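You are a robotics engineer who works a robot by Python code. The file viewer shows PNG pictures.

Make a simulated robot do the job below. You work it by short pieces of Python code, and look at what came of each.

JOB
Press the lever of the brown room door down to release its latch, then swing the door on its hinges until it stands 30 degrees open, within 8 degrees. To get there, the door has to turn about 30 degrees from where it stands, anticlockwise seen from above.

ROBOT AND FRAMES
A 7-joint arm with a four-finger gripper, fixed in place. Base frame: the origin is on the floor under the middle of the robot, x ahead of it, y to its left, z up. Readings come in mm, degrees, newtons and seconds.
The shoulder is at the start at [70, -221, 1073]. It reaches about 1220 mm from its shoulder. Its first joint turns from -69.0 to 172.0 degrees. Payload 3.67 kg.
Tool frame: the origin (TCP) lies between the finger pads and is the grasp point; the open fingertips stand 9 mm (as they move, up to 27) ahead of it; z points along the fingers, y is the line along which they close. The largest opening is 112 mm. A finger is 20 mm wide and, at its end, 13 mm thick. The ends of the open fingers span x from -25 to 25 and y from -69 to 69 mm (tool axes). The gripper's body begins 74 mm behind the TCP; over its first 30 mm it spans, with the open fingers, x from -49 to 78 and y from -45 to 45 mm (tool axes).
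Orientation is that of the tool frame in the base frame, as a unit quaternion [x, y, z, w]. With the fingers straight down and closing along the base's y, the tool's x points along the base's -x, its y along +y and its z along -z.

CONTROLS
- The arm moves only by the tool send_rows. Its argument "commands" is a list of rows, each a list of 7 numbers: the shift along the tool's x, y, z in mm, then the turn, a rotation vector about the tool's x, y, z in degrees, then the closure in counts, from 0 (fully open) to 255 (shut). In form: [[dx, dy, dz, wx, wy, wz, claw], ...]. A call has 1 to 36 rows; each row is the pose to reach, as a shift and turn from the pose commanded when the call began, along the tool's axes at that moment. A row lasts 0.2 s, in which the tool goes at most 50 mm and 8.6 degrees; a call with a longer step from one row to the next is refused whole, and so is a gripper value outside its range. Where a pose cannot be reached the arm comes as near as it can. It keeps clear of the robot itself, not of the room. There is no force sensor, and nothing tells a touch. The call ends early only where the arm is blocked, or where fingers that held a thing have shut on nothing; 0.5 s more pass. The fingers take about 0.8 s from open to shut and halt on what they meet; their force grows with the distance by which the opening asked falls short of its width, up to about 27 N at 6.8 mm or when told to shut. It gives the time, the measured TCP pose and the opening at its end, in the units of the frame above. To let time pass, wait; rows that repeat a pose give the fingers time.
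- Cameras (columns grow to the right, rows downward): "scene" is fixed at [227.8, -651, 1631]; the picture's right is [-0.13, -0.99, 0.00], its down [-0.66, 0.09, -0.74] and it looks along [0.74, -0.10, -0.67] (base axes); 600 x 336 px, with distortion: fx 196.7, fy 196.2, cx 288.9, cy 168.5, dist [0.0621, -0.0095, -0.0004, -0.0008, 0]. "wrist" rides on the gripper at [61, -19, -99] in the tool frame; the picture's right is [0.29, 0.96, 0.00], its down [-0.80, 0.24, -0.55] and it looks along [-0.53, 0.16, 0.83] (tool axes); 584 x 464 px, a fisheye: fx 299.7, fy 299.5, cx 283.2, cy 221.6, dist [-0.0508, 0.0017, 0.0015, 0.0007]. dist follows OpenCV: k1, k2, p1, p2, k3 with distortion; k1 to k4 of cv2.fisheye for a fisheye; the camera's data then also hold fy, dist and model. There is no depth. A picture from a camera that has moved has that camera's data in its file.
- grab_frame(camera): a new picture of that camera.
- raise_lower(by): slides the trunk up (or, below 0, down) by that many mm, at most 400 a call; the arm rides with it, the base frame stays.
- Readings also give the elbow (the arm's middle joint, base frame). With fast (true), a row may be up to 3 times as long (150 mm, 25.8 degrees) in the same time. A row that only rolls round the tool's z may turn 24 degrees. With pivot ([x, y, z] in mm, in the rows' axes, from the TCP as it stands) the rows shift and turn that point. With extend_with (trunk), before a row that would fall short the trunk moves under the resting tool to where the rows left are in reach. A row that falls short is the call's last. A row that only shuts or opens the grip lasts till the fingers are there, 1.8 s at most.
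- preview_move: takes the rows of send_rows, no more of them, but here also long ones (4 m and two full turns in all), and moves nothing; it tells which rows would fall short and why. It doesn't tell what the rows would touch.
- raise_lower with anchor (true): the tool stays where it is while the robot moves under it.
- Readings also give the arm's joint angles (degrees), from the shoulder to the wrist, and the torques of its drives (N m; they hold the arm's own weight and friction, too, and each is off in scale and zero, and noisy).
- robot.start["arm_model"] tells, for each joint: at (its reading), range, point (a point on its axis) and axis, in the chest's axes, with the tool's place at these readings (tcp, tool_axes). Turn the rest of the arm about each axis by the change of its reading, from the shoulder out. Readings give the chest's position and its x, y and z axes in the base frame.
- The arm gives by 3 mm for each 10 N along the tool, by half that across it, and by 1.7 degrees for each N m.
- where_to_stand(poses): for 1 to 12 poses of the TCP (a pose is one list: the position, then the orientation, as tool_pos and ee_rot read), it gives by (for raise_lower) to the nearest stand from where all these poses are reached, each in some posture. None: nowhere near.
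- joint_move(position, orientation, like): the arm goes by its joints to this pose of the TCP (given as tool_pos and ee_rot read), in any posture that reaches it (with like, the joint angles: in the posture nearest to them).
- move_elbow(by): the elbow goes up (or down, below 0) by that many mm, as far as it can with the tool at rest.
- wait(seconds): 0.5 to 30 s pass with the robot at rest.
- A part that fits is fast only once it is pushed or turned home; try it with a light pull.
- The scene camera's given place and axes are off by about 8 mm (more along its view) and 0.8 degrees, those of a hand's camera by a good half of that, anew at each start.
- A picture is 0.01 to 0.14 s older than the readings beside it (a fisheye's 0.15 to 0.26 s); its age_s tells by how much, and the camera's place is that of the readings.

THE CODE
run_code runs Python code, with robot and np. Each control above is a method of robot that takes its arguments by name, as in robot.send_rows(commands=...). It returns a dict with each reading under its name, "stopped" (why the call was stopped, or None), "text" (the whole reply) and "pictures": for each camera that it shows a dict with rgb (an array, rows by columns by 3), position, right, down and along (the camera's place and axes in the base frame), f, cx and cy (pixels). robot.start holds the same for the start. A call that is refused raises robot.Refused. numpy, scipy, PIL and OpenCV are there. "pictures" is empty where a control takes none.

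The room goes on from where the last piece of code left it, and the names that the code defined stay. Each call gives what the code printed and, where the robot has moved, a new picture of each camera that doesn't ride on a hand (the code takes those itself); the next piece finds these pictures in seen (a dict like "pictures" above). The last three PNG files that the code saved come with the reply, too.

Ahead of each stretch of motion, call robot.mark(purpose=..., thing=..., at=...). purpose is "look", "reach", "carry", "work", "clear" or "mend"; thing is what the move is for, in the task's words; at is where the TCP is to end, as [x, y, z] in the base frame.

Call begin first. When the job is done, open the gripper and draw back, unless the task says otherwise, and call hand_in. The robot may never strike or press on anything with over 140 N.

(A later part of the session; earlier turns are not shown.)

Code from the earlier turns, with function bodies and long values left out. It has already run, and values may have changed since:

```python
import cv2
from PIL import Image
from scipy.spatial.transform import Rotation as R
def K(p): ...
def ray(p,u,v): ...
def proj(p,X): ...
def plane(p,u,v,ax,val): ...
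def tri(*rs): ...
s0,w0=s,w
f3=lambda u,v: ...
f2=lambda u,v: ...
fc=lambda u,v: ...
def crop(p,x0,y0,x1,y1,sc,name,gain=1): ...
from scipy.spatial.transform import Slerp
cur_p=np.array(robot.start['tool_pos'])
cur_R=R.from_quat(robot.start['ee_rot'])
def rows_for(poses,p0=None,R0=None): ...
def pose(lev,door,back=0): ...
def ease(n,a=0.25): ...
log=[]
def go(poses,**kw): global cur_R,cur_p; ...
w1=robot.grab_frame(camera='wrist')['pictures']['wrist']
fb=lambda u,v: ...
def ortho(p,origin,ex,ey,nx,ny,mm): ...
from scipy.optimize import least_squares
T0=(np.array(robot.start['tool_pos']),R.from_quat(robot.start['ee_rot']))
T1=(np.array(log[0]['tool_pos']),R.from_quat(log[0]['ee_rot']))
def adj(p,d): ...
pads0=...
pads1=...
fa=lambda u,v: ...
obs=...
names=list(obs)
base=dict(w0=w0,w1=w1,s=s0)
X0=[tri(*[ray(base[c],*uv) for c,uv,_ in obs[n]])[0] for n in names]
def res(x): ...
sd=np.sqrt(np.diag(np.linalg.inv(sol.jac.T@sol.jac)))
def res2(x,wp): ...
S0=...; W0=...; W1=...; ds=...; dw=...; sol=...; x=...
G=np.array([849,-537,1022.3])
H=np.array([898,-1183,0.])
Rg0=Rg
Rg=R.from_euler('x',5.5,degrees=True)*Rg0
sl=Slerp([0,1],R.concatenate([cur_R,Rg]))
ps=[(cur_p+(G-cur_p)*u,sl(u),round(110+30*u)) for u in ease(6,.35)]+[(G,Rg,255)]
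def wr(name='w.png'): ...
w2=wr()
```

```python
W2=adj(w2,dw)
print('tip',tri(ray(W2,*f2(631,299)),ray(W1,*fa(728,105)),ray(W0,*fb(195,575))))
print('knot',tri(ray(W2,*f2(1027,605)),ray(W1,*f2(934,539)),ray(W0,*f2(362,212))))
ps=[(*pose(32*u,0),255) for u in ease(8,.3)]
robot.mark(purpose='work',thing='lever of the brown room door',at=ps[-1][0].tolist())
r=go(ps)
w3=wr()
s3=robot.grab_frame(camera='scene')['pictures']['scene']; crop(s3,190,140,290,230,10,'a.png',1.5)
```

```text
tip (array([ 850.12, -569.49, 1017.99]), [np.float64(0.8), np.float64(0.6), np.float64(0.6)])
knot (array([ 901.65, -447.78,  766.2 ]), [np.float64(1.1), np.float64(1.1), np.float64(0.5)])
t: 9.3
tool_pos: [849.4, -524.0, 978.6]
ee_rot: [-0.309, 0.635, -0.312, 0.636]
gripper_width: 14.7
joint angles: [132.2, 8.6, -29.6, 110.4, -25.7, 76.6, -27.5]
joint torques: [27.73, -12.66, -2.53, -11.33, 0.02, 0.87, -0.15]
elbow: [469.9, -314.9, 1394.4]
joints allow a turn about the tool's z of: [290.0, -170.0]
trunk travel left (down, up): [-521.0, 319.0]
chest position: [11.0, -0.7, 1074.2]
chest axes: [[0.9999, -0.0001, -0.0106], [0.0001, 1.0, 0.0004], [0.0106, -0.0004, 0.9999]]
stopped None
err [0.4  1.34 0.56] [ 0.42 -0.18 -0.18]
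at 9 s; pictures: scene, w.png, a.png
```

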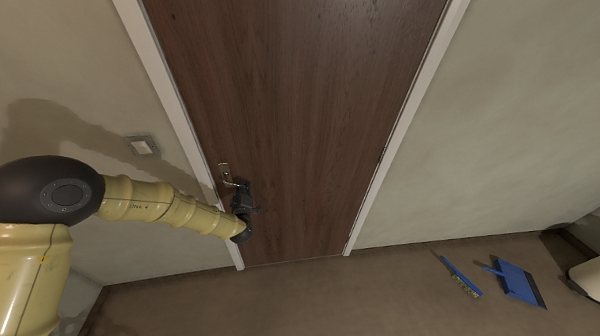

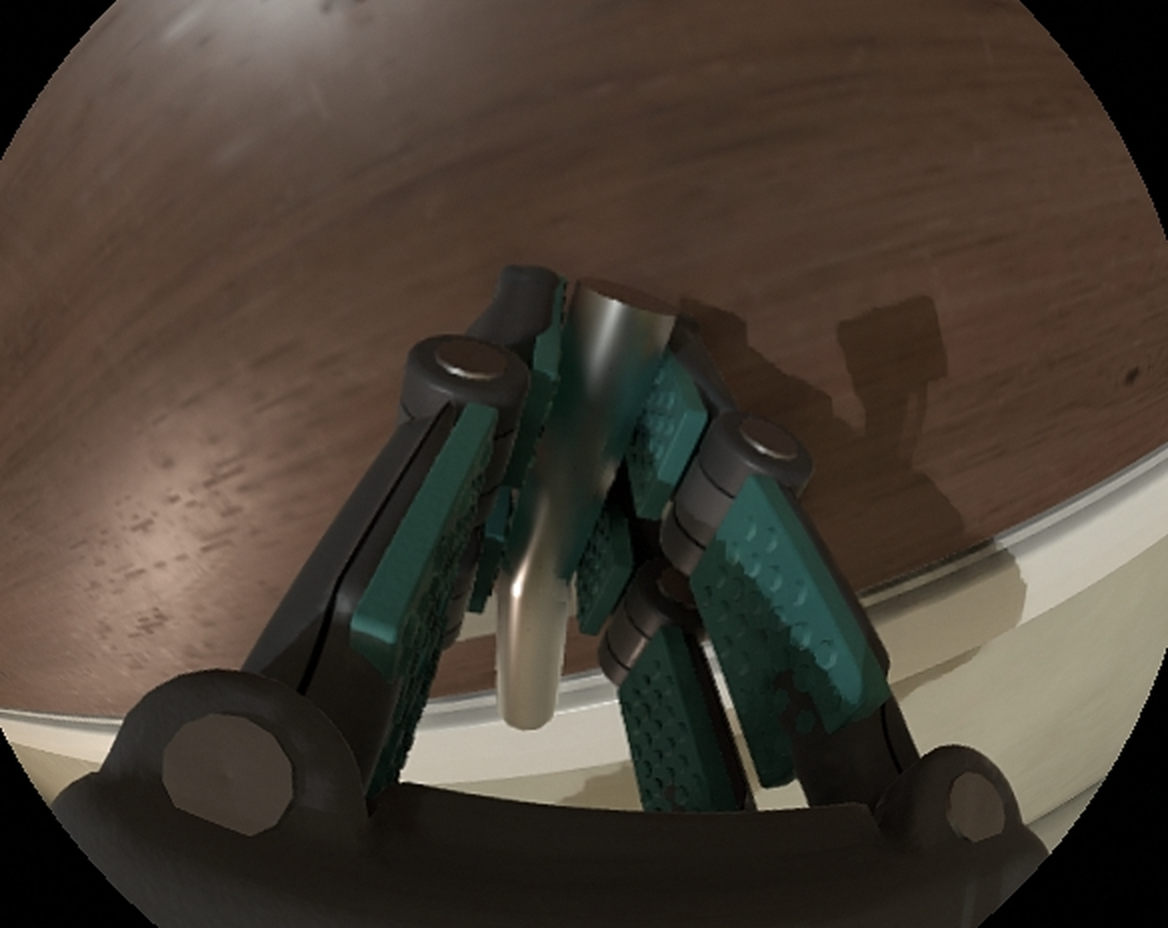

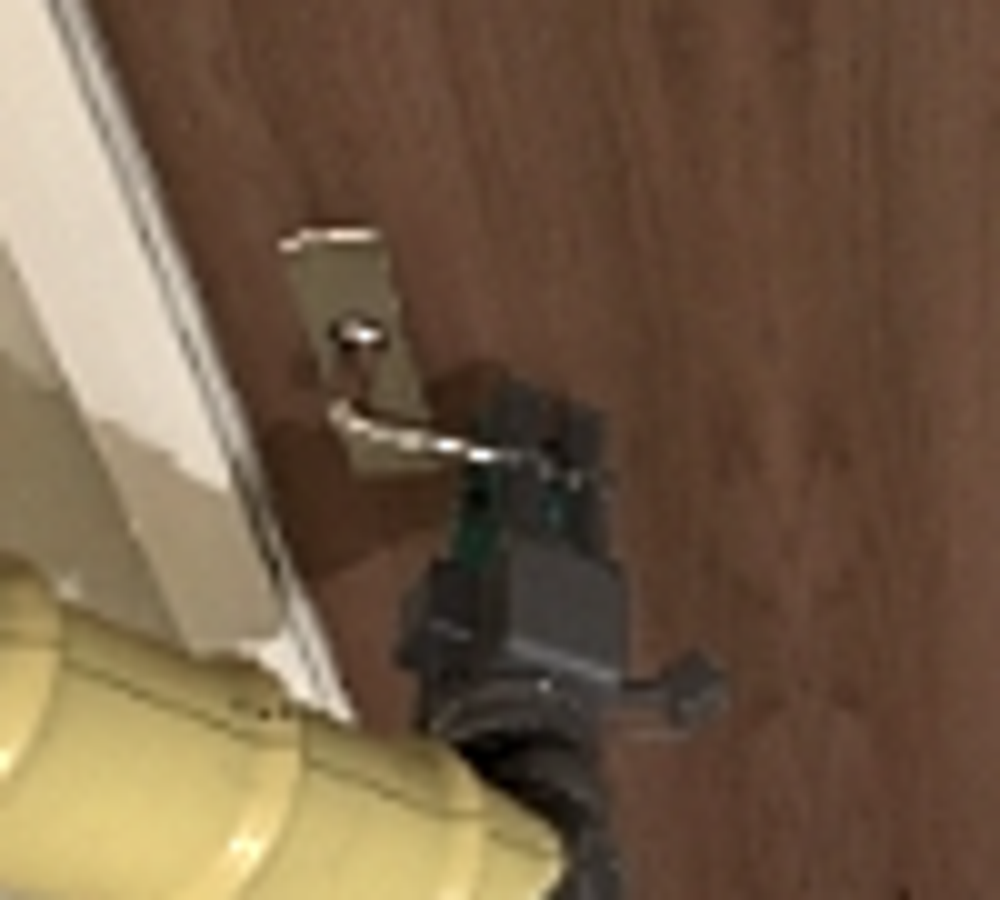

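```python
ps=[(*pose(a,0),255) for a in (35,38,40)]
robot.mark(purpose='work',thing='lever of the brown room door',at=ps[-1][0].tolist())
r=go(ps)
w4=wr()
```

```text
t: 10.2
tool_pos: [849.1, -518.5, 969.9]
ee_rot: [-0.266, 0.655, -0.267, 0.655]
gripper_width: 14.7
joint angles: [132.7, 10.8, -27.1, 110.6, -26.0, 76.0, -23.1]
joint torques: [28.22, -14.64, -1.23, -11.03, -0.29, 0.96, -0.15]
elbow: [463.1, -338.0, 1393.6]
joints allow a turn about the tool's z of: [280.0, -170.0]
trunk travel left (down, up): [-521.0, 319.0]
chest position: [10.9, -0.9, 1074.2]
chest axes: [[0.9999, -0.0001, -0.0105], [0.0001, 1.0, 0.0007], [0.0105, -0.0007, 0.9999]]
stopped None
err [0.1  0.24 1.37] [ 0.22 -0.03 -0.07]
at 10 s; pictures: scene, w.png
```

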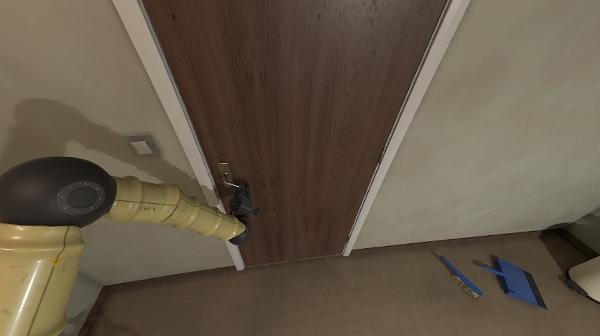

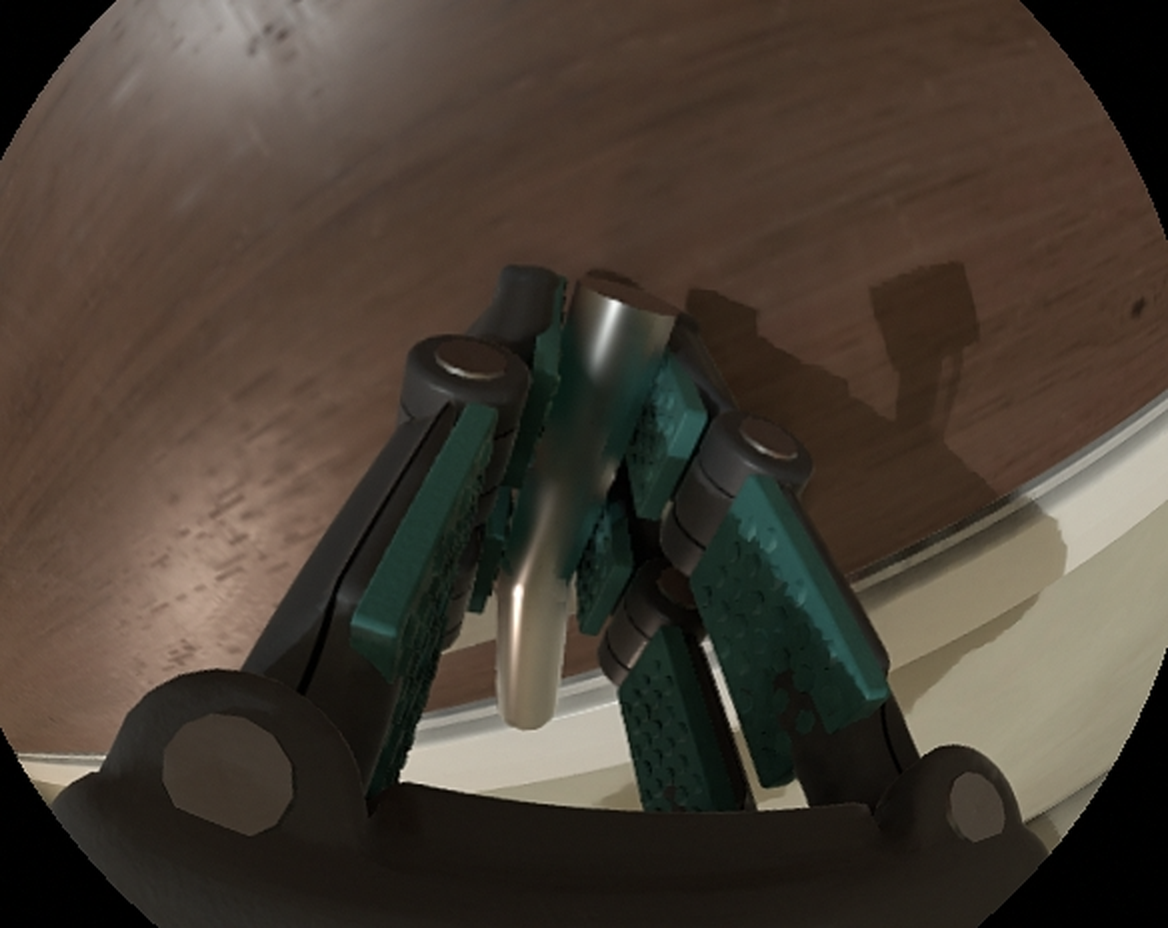

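```python
ps=[(*pose(a,d),255) for a,d in ((42,0),(43.5,0),(43.5,.2),(43.5,.6),(43.5,.9))]
robot.mark(purpose='work',thing='brown room door',at=ps[-1][0].tolist())
r=go(ps)
w5=wr()
```

```text
t: 11.5
tool_pos: [839.7, -516.5, 967.8]
ee_rot: [-0.255, 0.657, -0.25, 0.664]
gripper_width: 15.0
joint angles: [133.2, 12.0, -26.8, 111.7, -27.5, 77.2, -21.6]
joint torques: [25.3, -15.16, 0.94, -8.9, -1.78, 0.87, 0.24]
elbow: [460.2, -347.0, 1394.9]
joints allow a turn about the tool's z of: [270.0, -170.0]
trunk travel left (down, up): [-521.0, 319.0]
chest position: [10.8, -1.0, 1074.2]
chest axes: [[0.9999, -0.0002, -0.0104], [0.0002, 1.0, 0.0007], [0.0104, -0.0007, 0.9999]]
stopped None
err [ 1.18 -0.2   3.13] [-0.84 -0.4  -0.32]
at 12 s; pictures: scene, w.png
```

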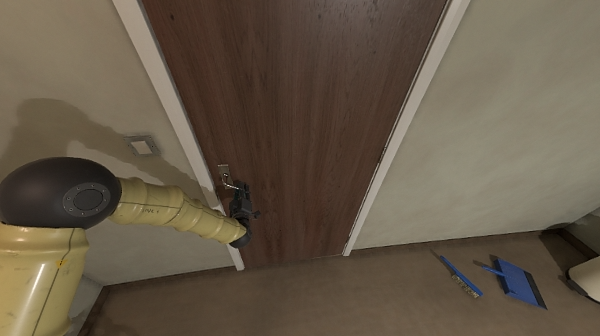

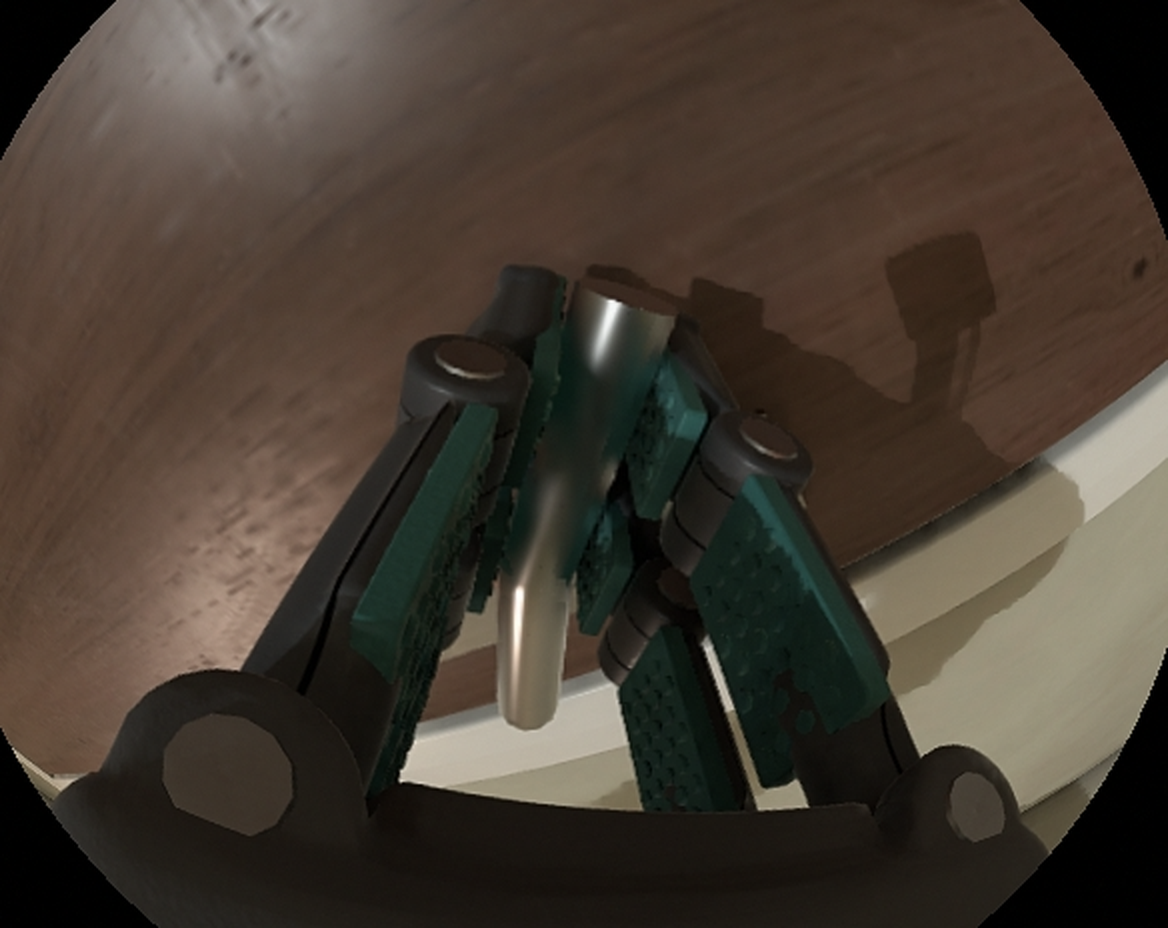

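```python
def sm(t): t=np.clip(t,0,1); return t*t*(3-2*t)
ps=[]
for u in ease(26,.25):
    d=.9+29.1*u
    lev=43.5-2.5*sm((d-.9)/2)-39.5*sm((d-6)/17)
    ps.append((*pose(lev,d),255))
pv=robot.preview_move(commands=rows_for(ps+[(*pose(1.5,30,120),0)])); print(pv['text'])
if 'every row is in reach' in pv['text']:
    robot.mark(purpose='work',thing='brown room door',at=ps[-1][0].tolist())
    r=go(ps)
    w6=wr()
```

```text
every row is in reach
t: 16.9
tool_pos: [534.5, -646.6, 1020.4]
ee_rot: [-0.586, 0.392, -0.309, 0.638]
gripper_width: 15.0
joint angles: [148.9, 30.4, -58.9, 114.9, -87.5, 103.6, -58.3]
joint torques: [15.04, -32.95, -4.04, -10.75, 0.7, -0.47, -0.59]
elbow: [309.7, -513.9, 1432.2]
joints allow a turn about the tool's z of: [230.0, -110.0]
trunk travel left (down, up): [-521.0, 319.0]
chest position: [10.9, -0.4, 1074.1]
chest axes: [[0.9999, 0.0, -0.0106], [0.0, 1.0, 0.0001], [0.0106, -0.0001, 0.9999]]
stopped None
err [1.93 1.46 0.27] [0.97 0.2  0.38]
at 17 s; pictures: scene, w.png
```

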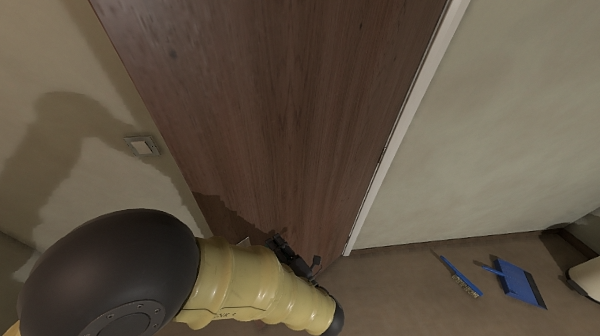

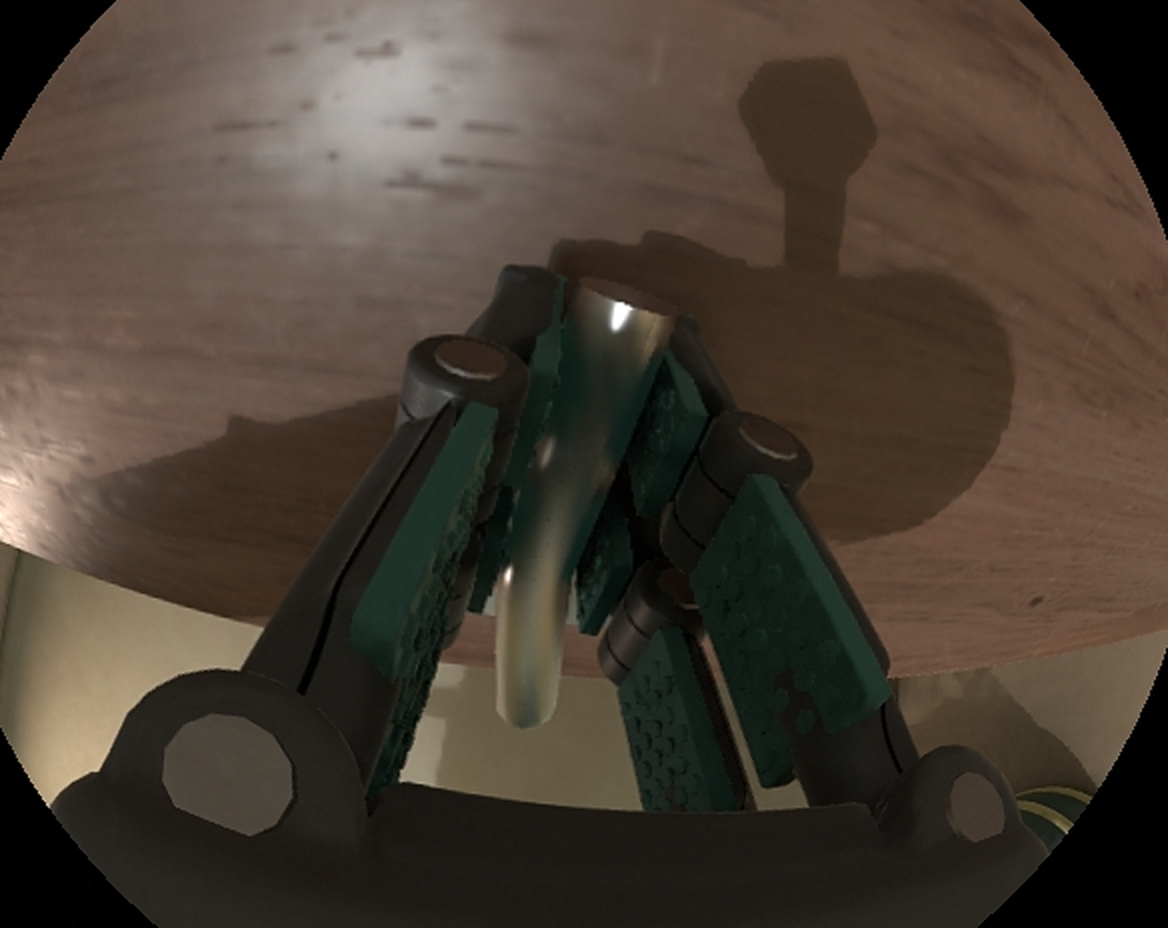

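```python
ps=[(cur_p,cur_R,150)]+[(*pose(1.5,30,130*u),round(150*(1-u))) for u in ease(7,.3)]
pv=robot.preview_move(commands=rows_for(ps)); print(pv['text'])
if 'every row is in reach' in pv['text']:
    robot.mark(purpose='clear',thing='lever of the brown room door',at=ps[-1][0].tolist())
    r=go(ps)
w7=wr()
s7=robot.grab_frame(camera='scene')['pictures']['scene']; S7=adj(s7,ds)
im=np.array(Image.fromarray(s7['rgb']).resize((1800,1008),Image.LANCZOS))
for d,c in((22,(255,0,0)),(30,(0,255,0)),(38,(0,128,255))):
    e=H+R.from_euler('z',d,degrees=True).apply(np.array([903,-395,0])-H)
    P=[e+[0,0,z] for z in np.linspace(8,1650,60)]+[H+(e-H)*t+[0,0,8] for t in np.linspace(0,1,15)]
    for u,v in proj(S7,P): cv2.circle(im,(int((u+.5)*3),int((v+.5)*3)),2,c,-1)
Image.fromarray(im).save('s.png')
```

```text
every row is in reach
t: 19.4
tool_pos: [420.1, -712.1, 1020.9]
ee_rot: [-0.588, 0.391, -0.315, 0.634]
gripper_width: 111.8
joint angles: [155.2, 37.2, -71.6, 112.0, -98.2, 108.6, -60.3]
joint torques: [11.44, -45.74, -2.34, -11.67, 1.02, 1.62, -0.11]
elbow: [243.8, -566.2, 1426.4]
joints allow a turn about the tool's z of: [230.0, -110.0]
trunk travel left (down, up): [-521.0, 319.0]
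chest position: [11.2, -0.7, 1074.7]
chest axes: [[0.9999, 0.0, -0.0109], [0.0, 1.0, 0.0004], [0.0109, -0.0004, 0.9999]]
stopped None
err [0.11 0.96 0.77] [ 0.25 -0.03 -0.04]
at 19 s; pictures: scene, w.png, s.png
```

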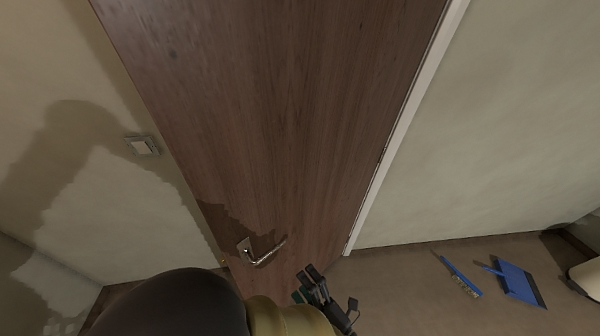

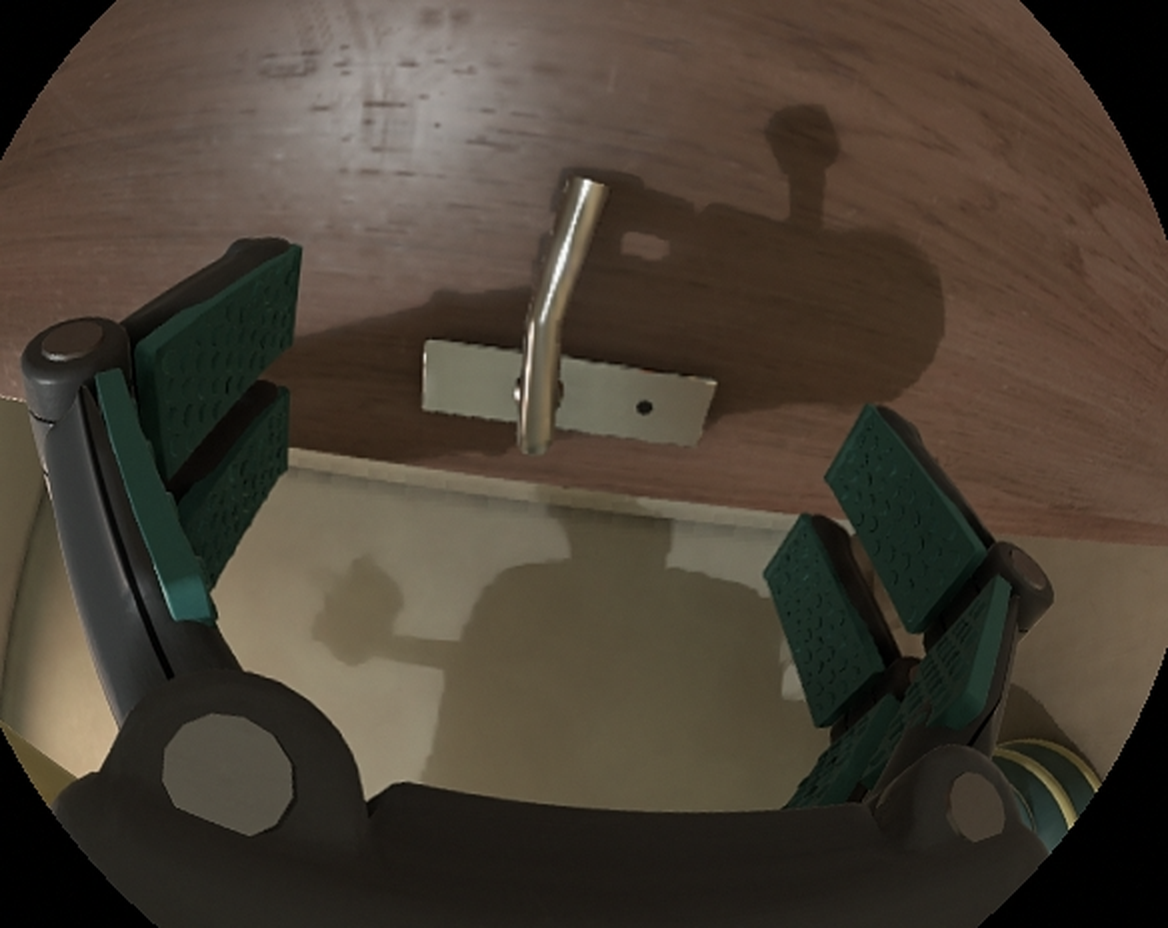

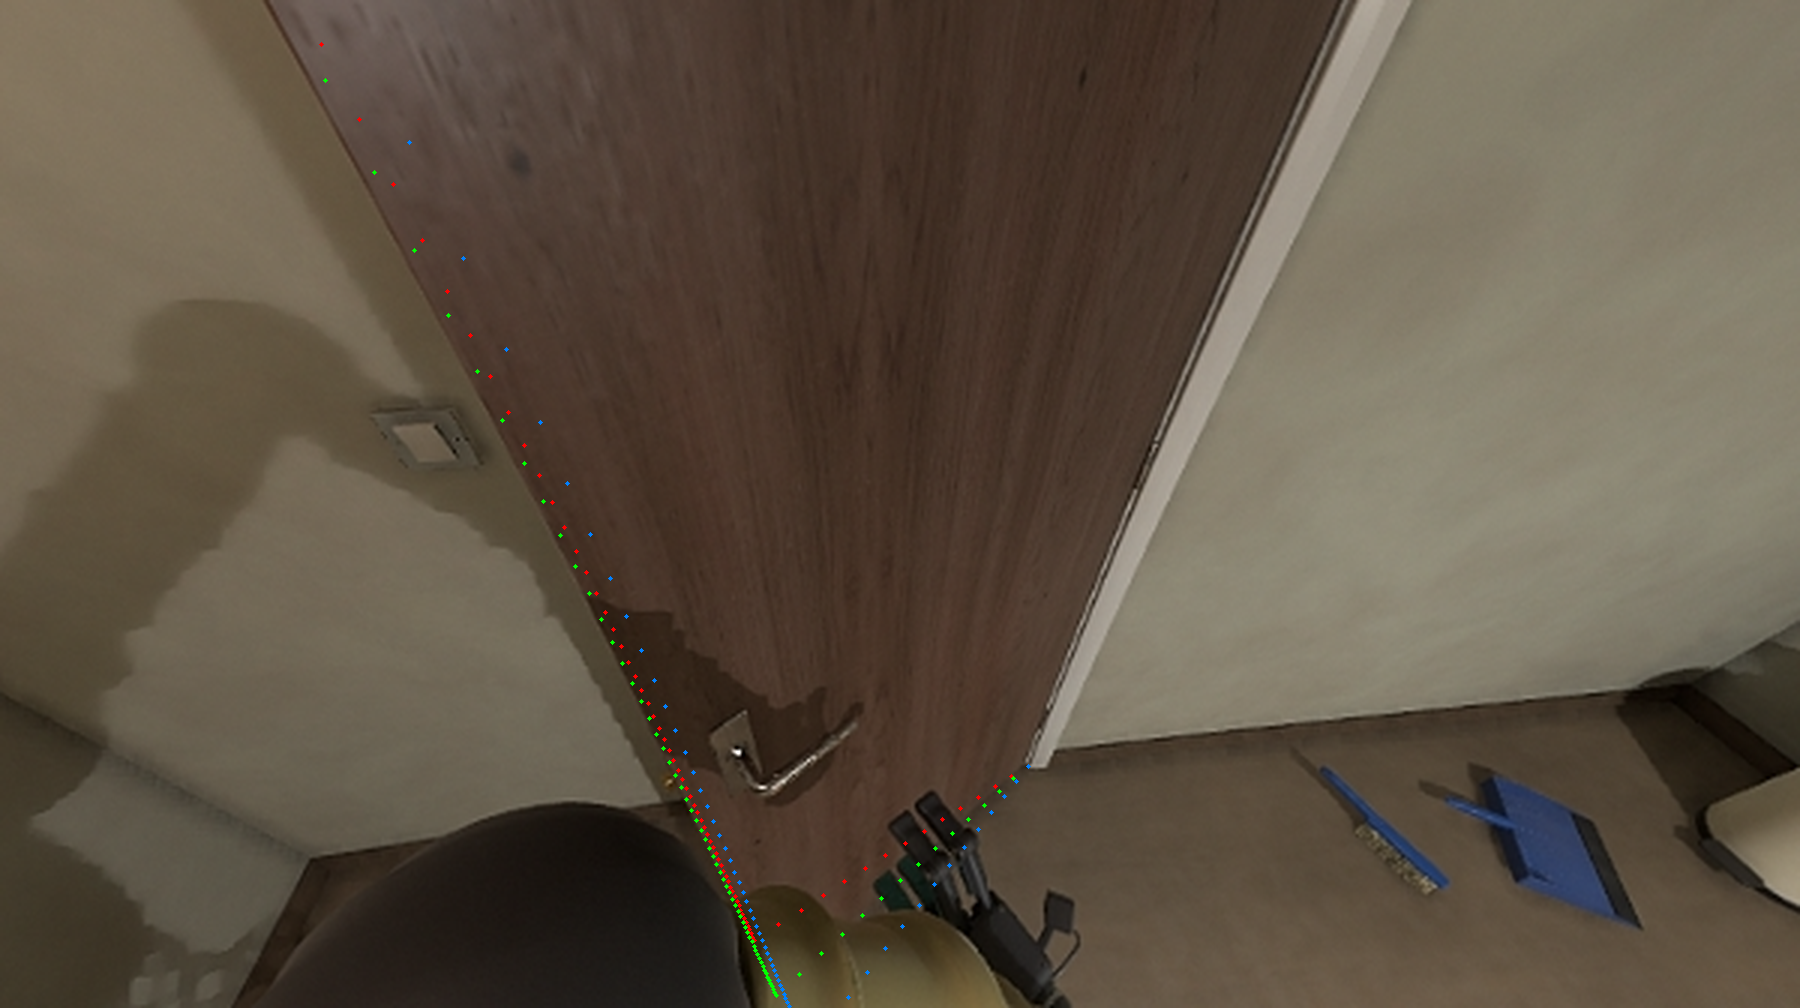

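```python
W7=adj(w7,dw)
tip,e=tri(ray(W7,*f2(589,182)),ray(S7,*f3(858,720)))
ang=lambda p:np.degrees(np.arctan2(p[1]-H[1],p[0]-H[0]))
print(tip,e,'door angle',ang(tip)-ang([850,-569.5]))
g=robot.grab_frame(camera='wrist'); w8=g['pictures']['wrist']
a,b=[cv2.cvtColor(p['rgb'][70:260,190:380],cv2.COLOR_RGB2GRAY).astype(np.float32) for p in(w7,w8)]
print(cv2.phaseCorrelate(a,b), g.get('t'))
```

```text
[ 549.06 -681.57 1018.84] [np.float64(2.3), np.float64(2.3)] door angle 30.359906194649085
((0.01682571557182655, 0.011591880678679445), 0.9936566437698073) None
at 19 s; pictures: none, as the robot has not moved
```

Request:
hand_in()

```text
Handed in.
```

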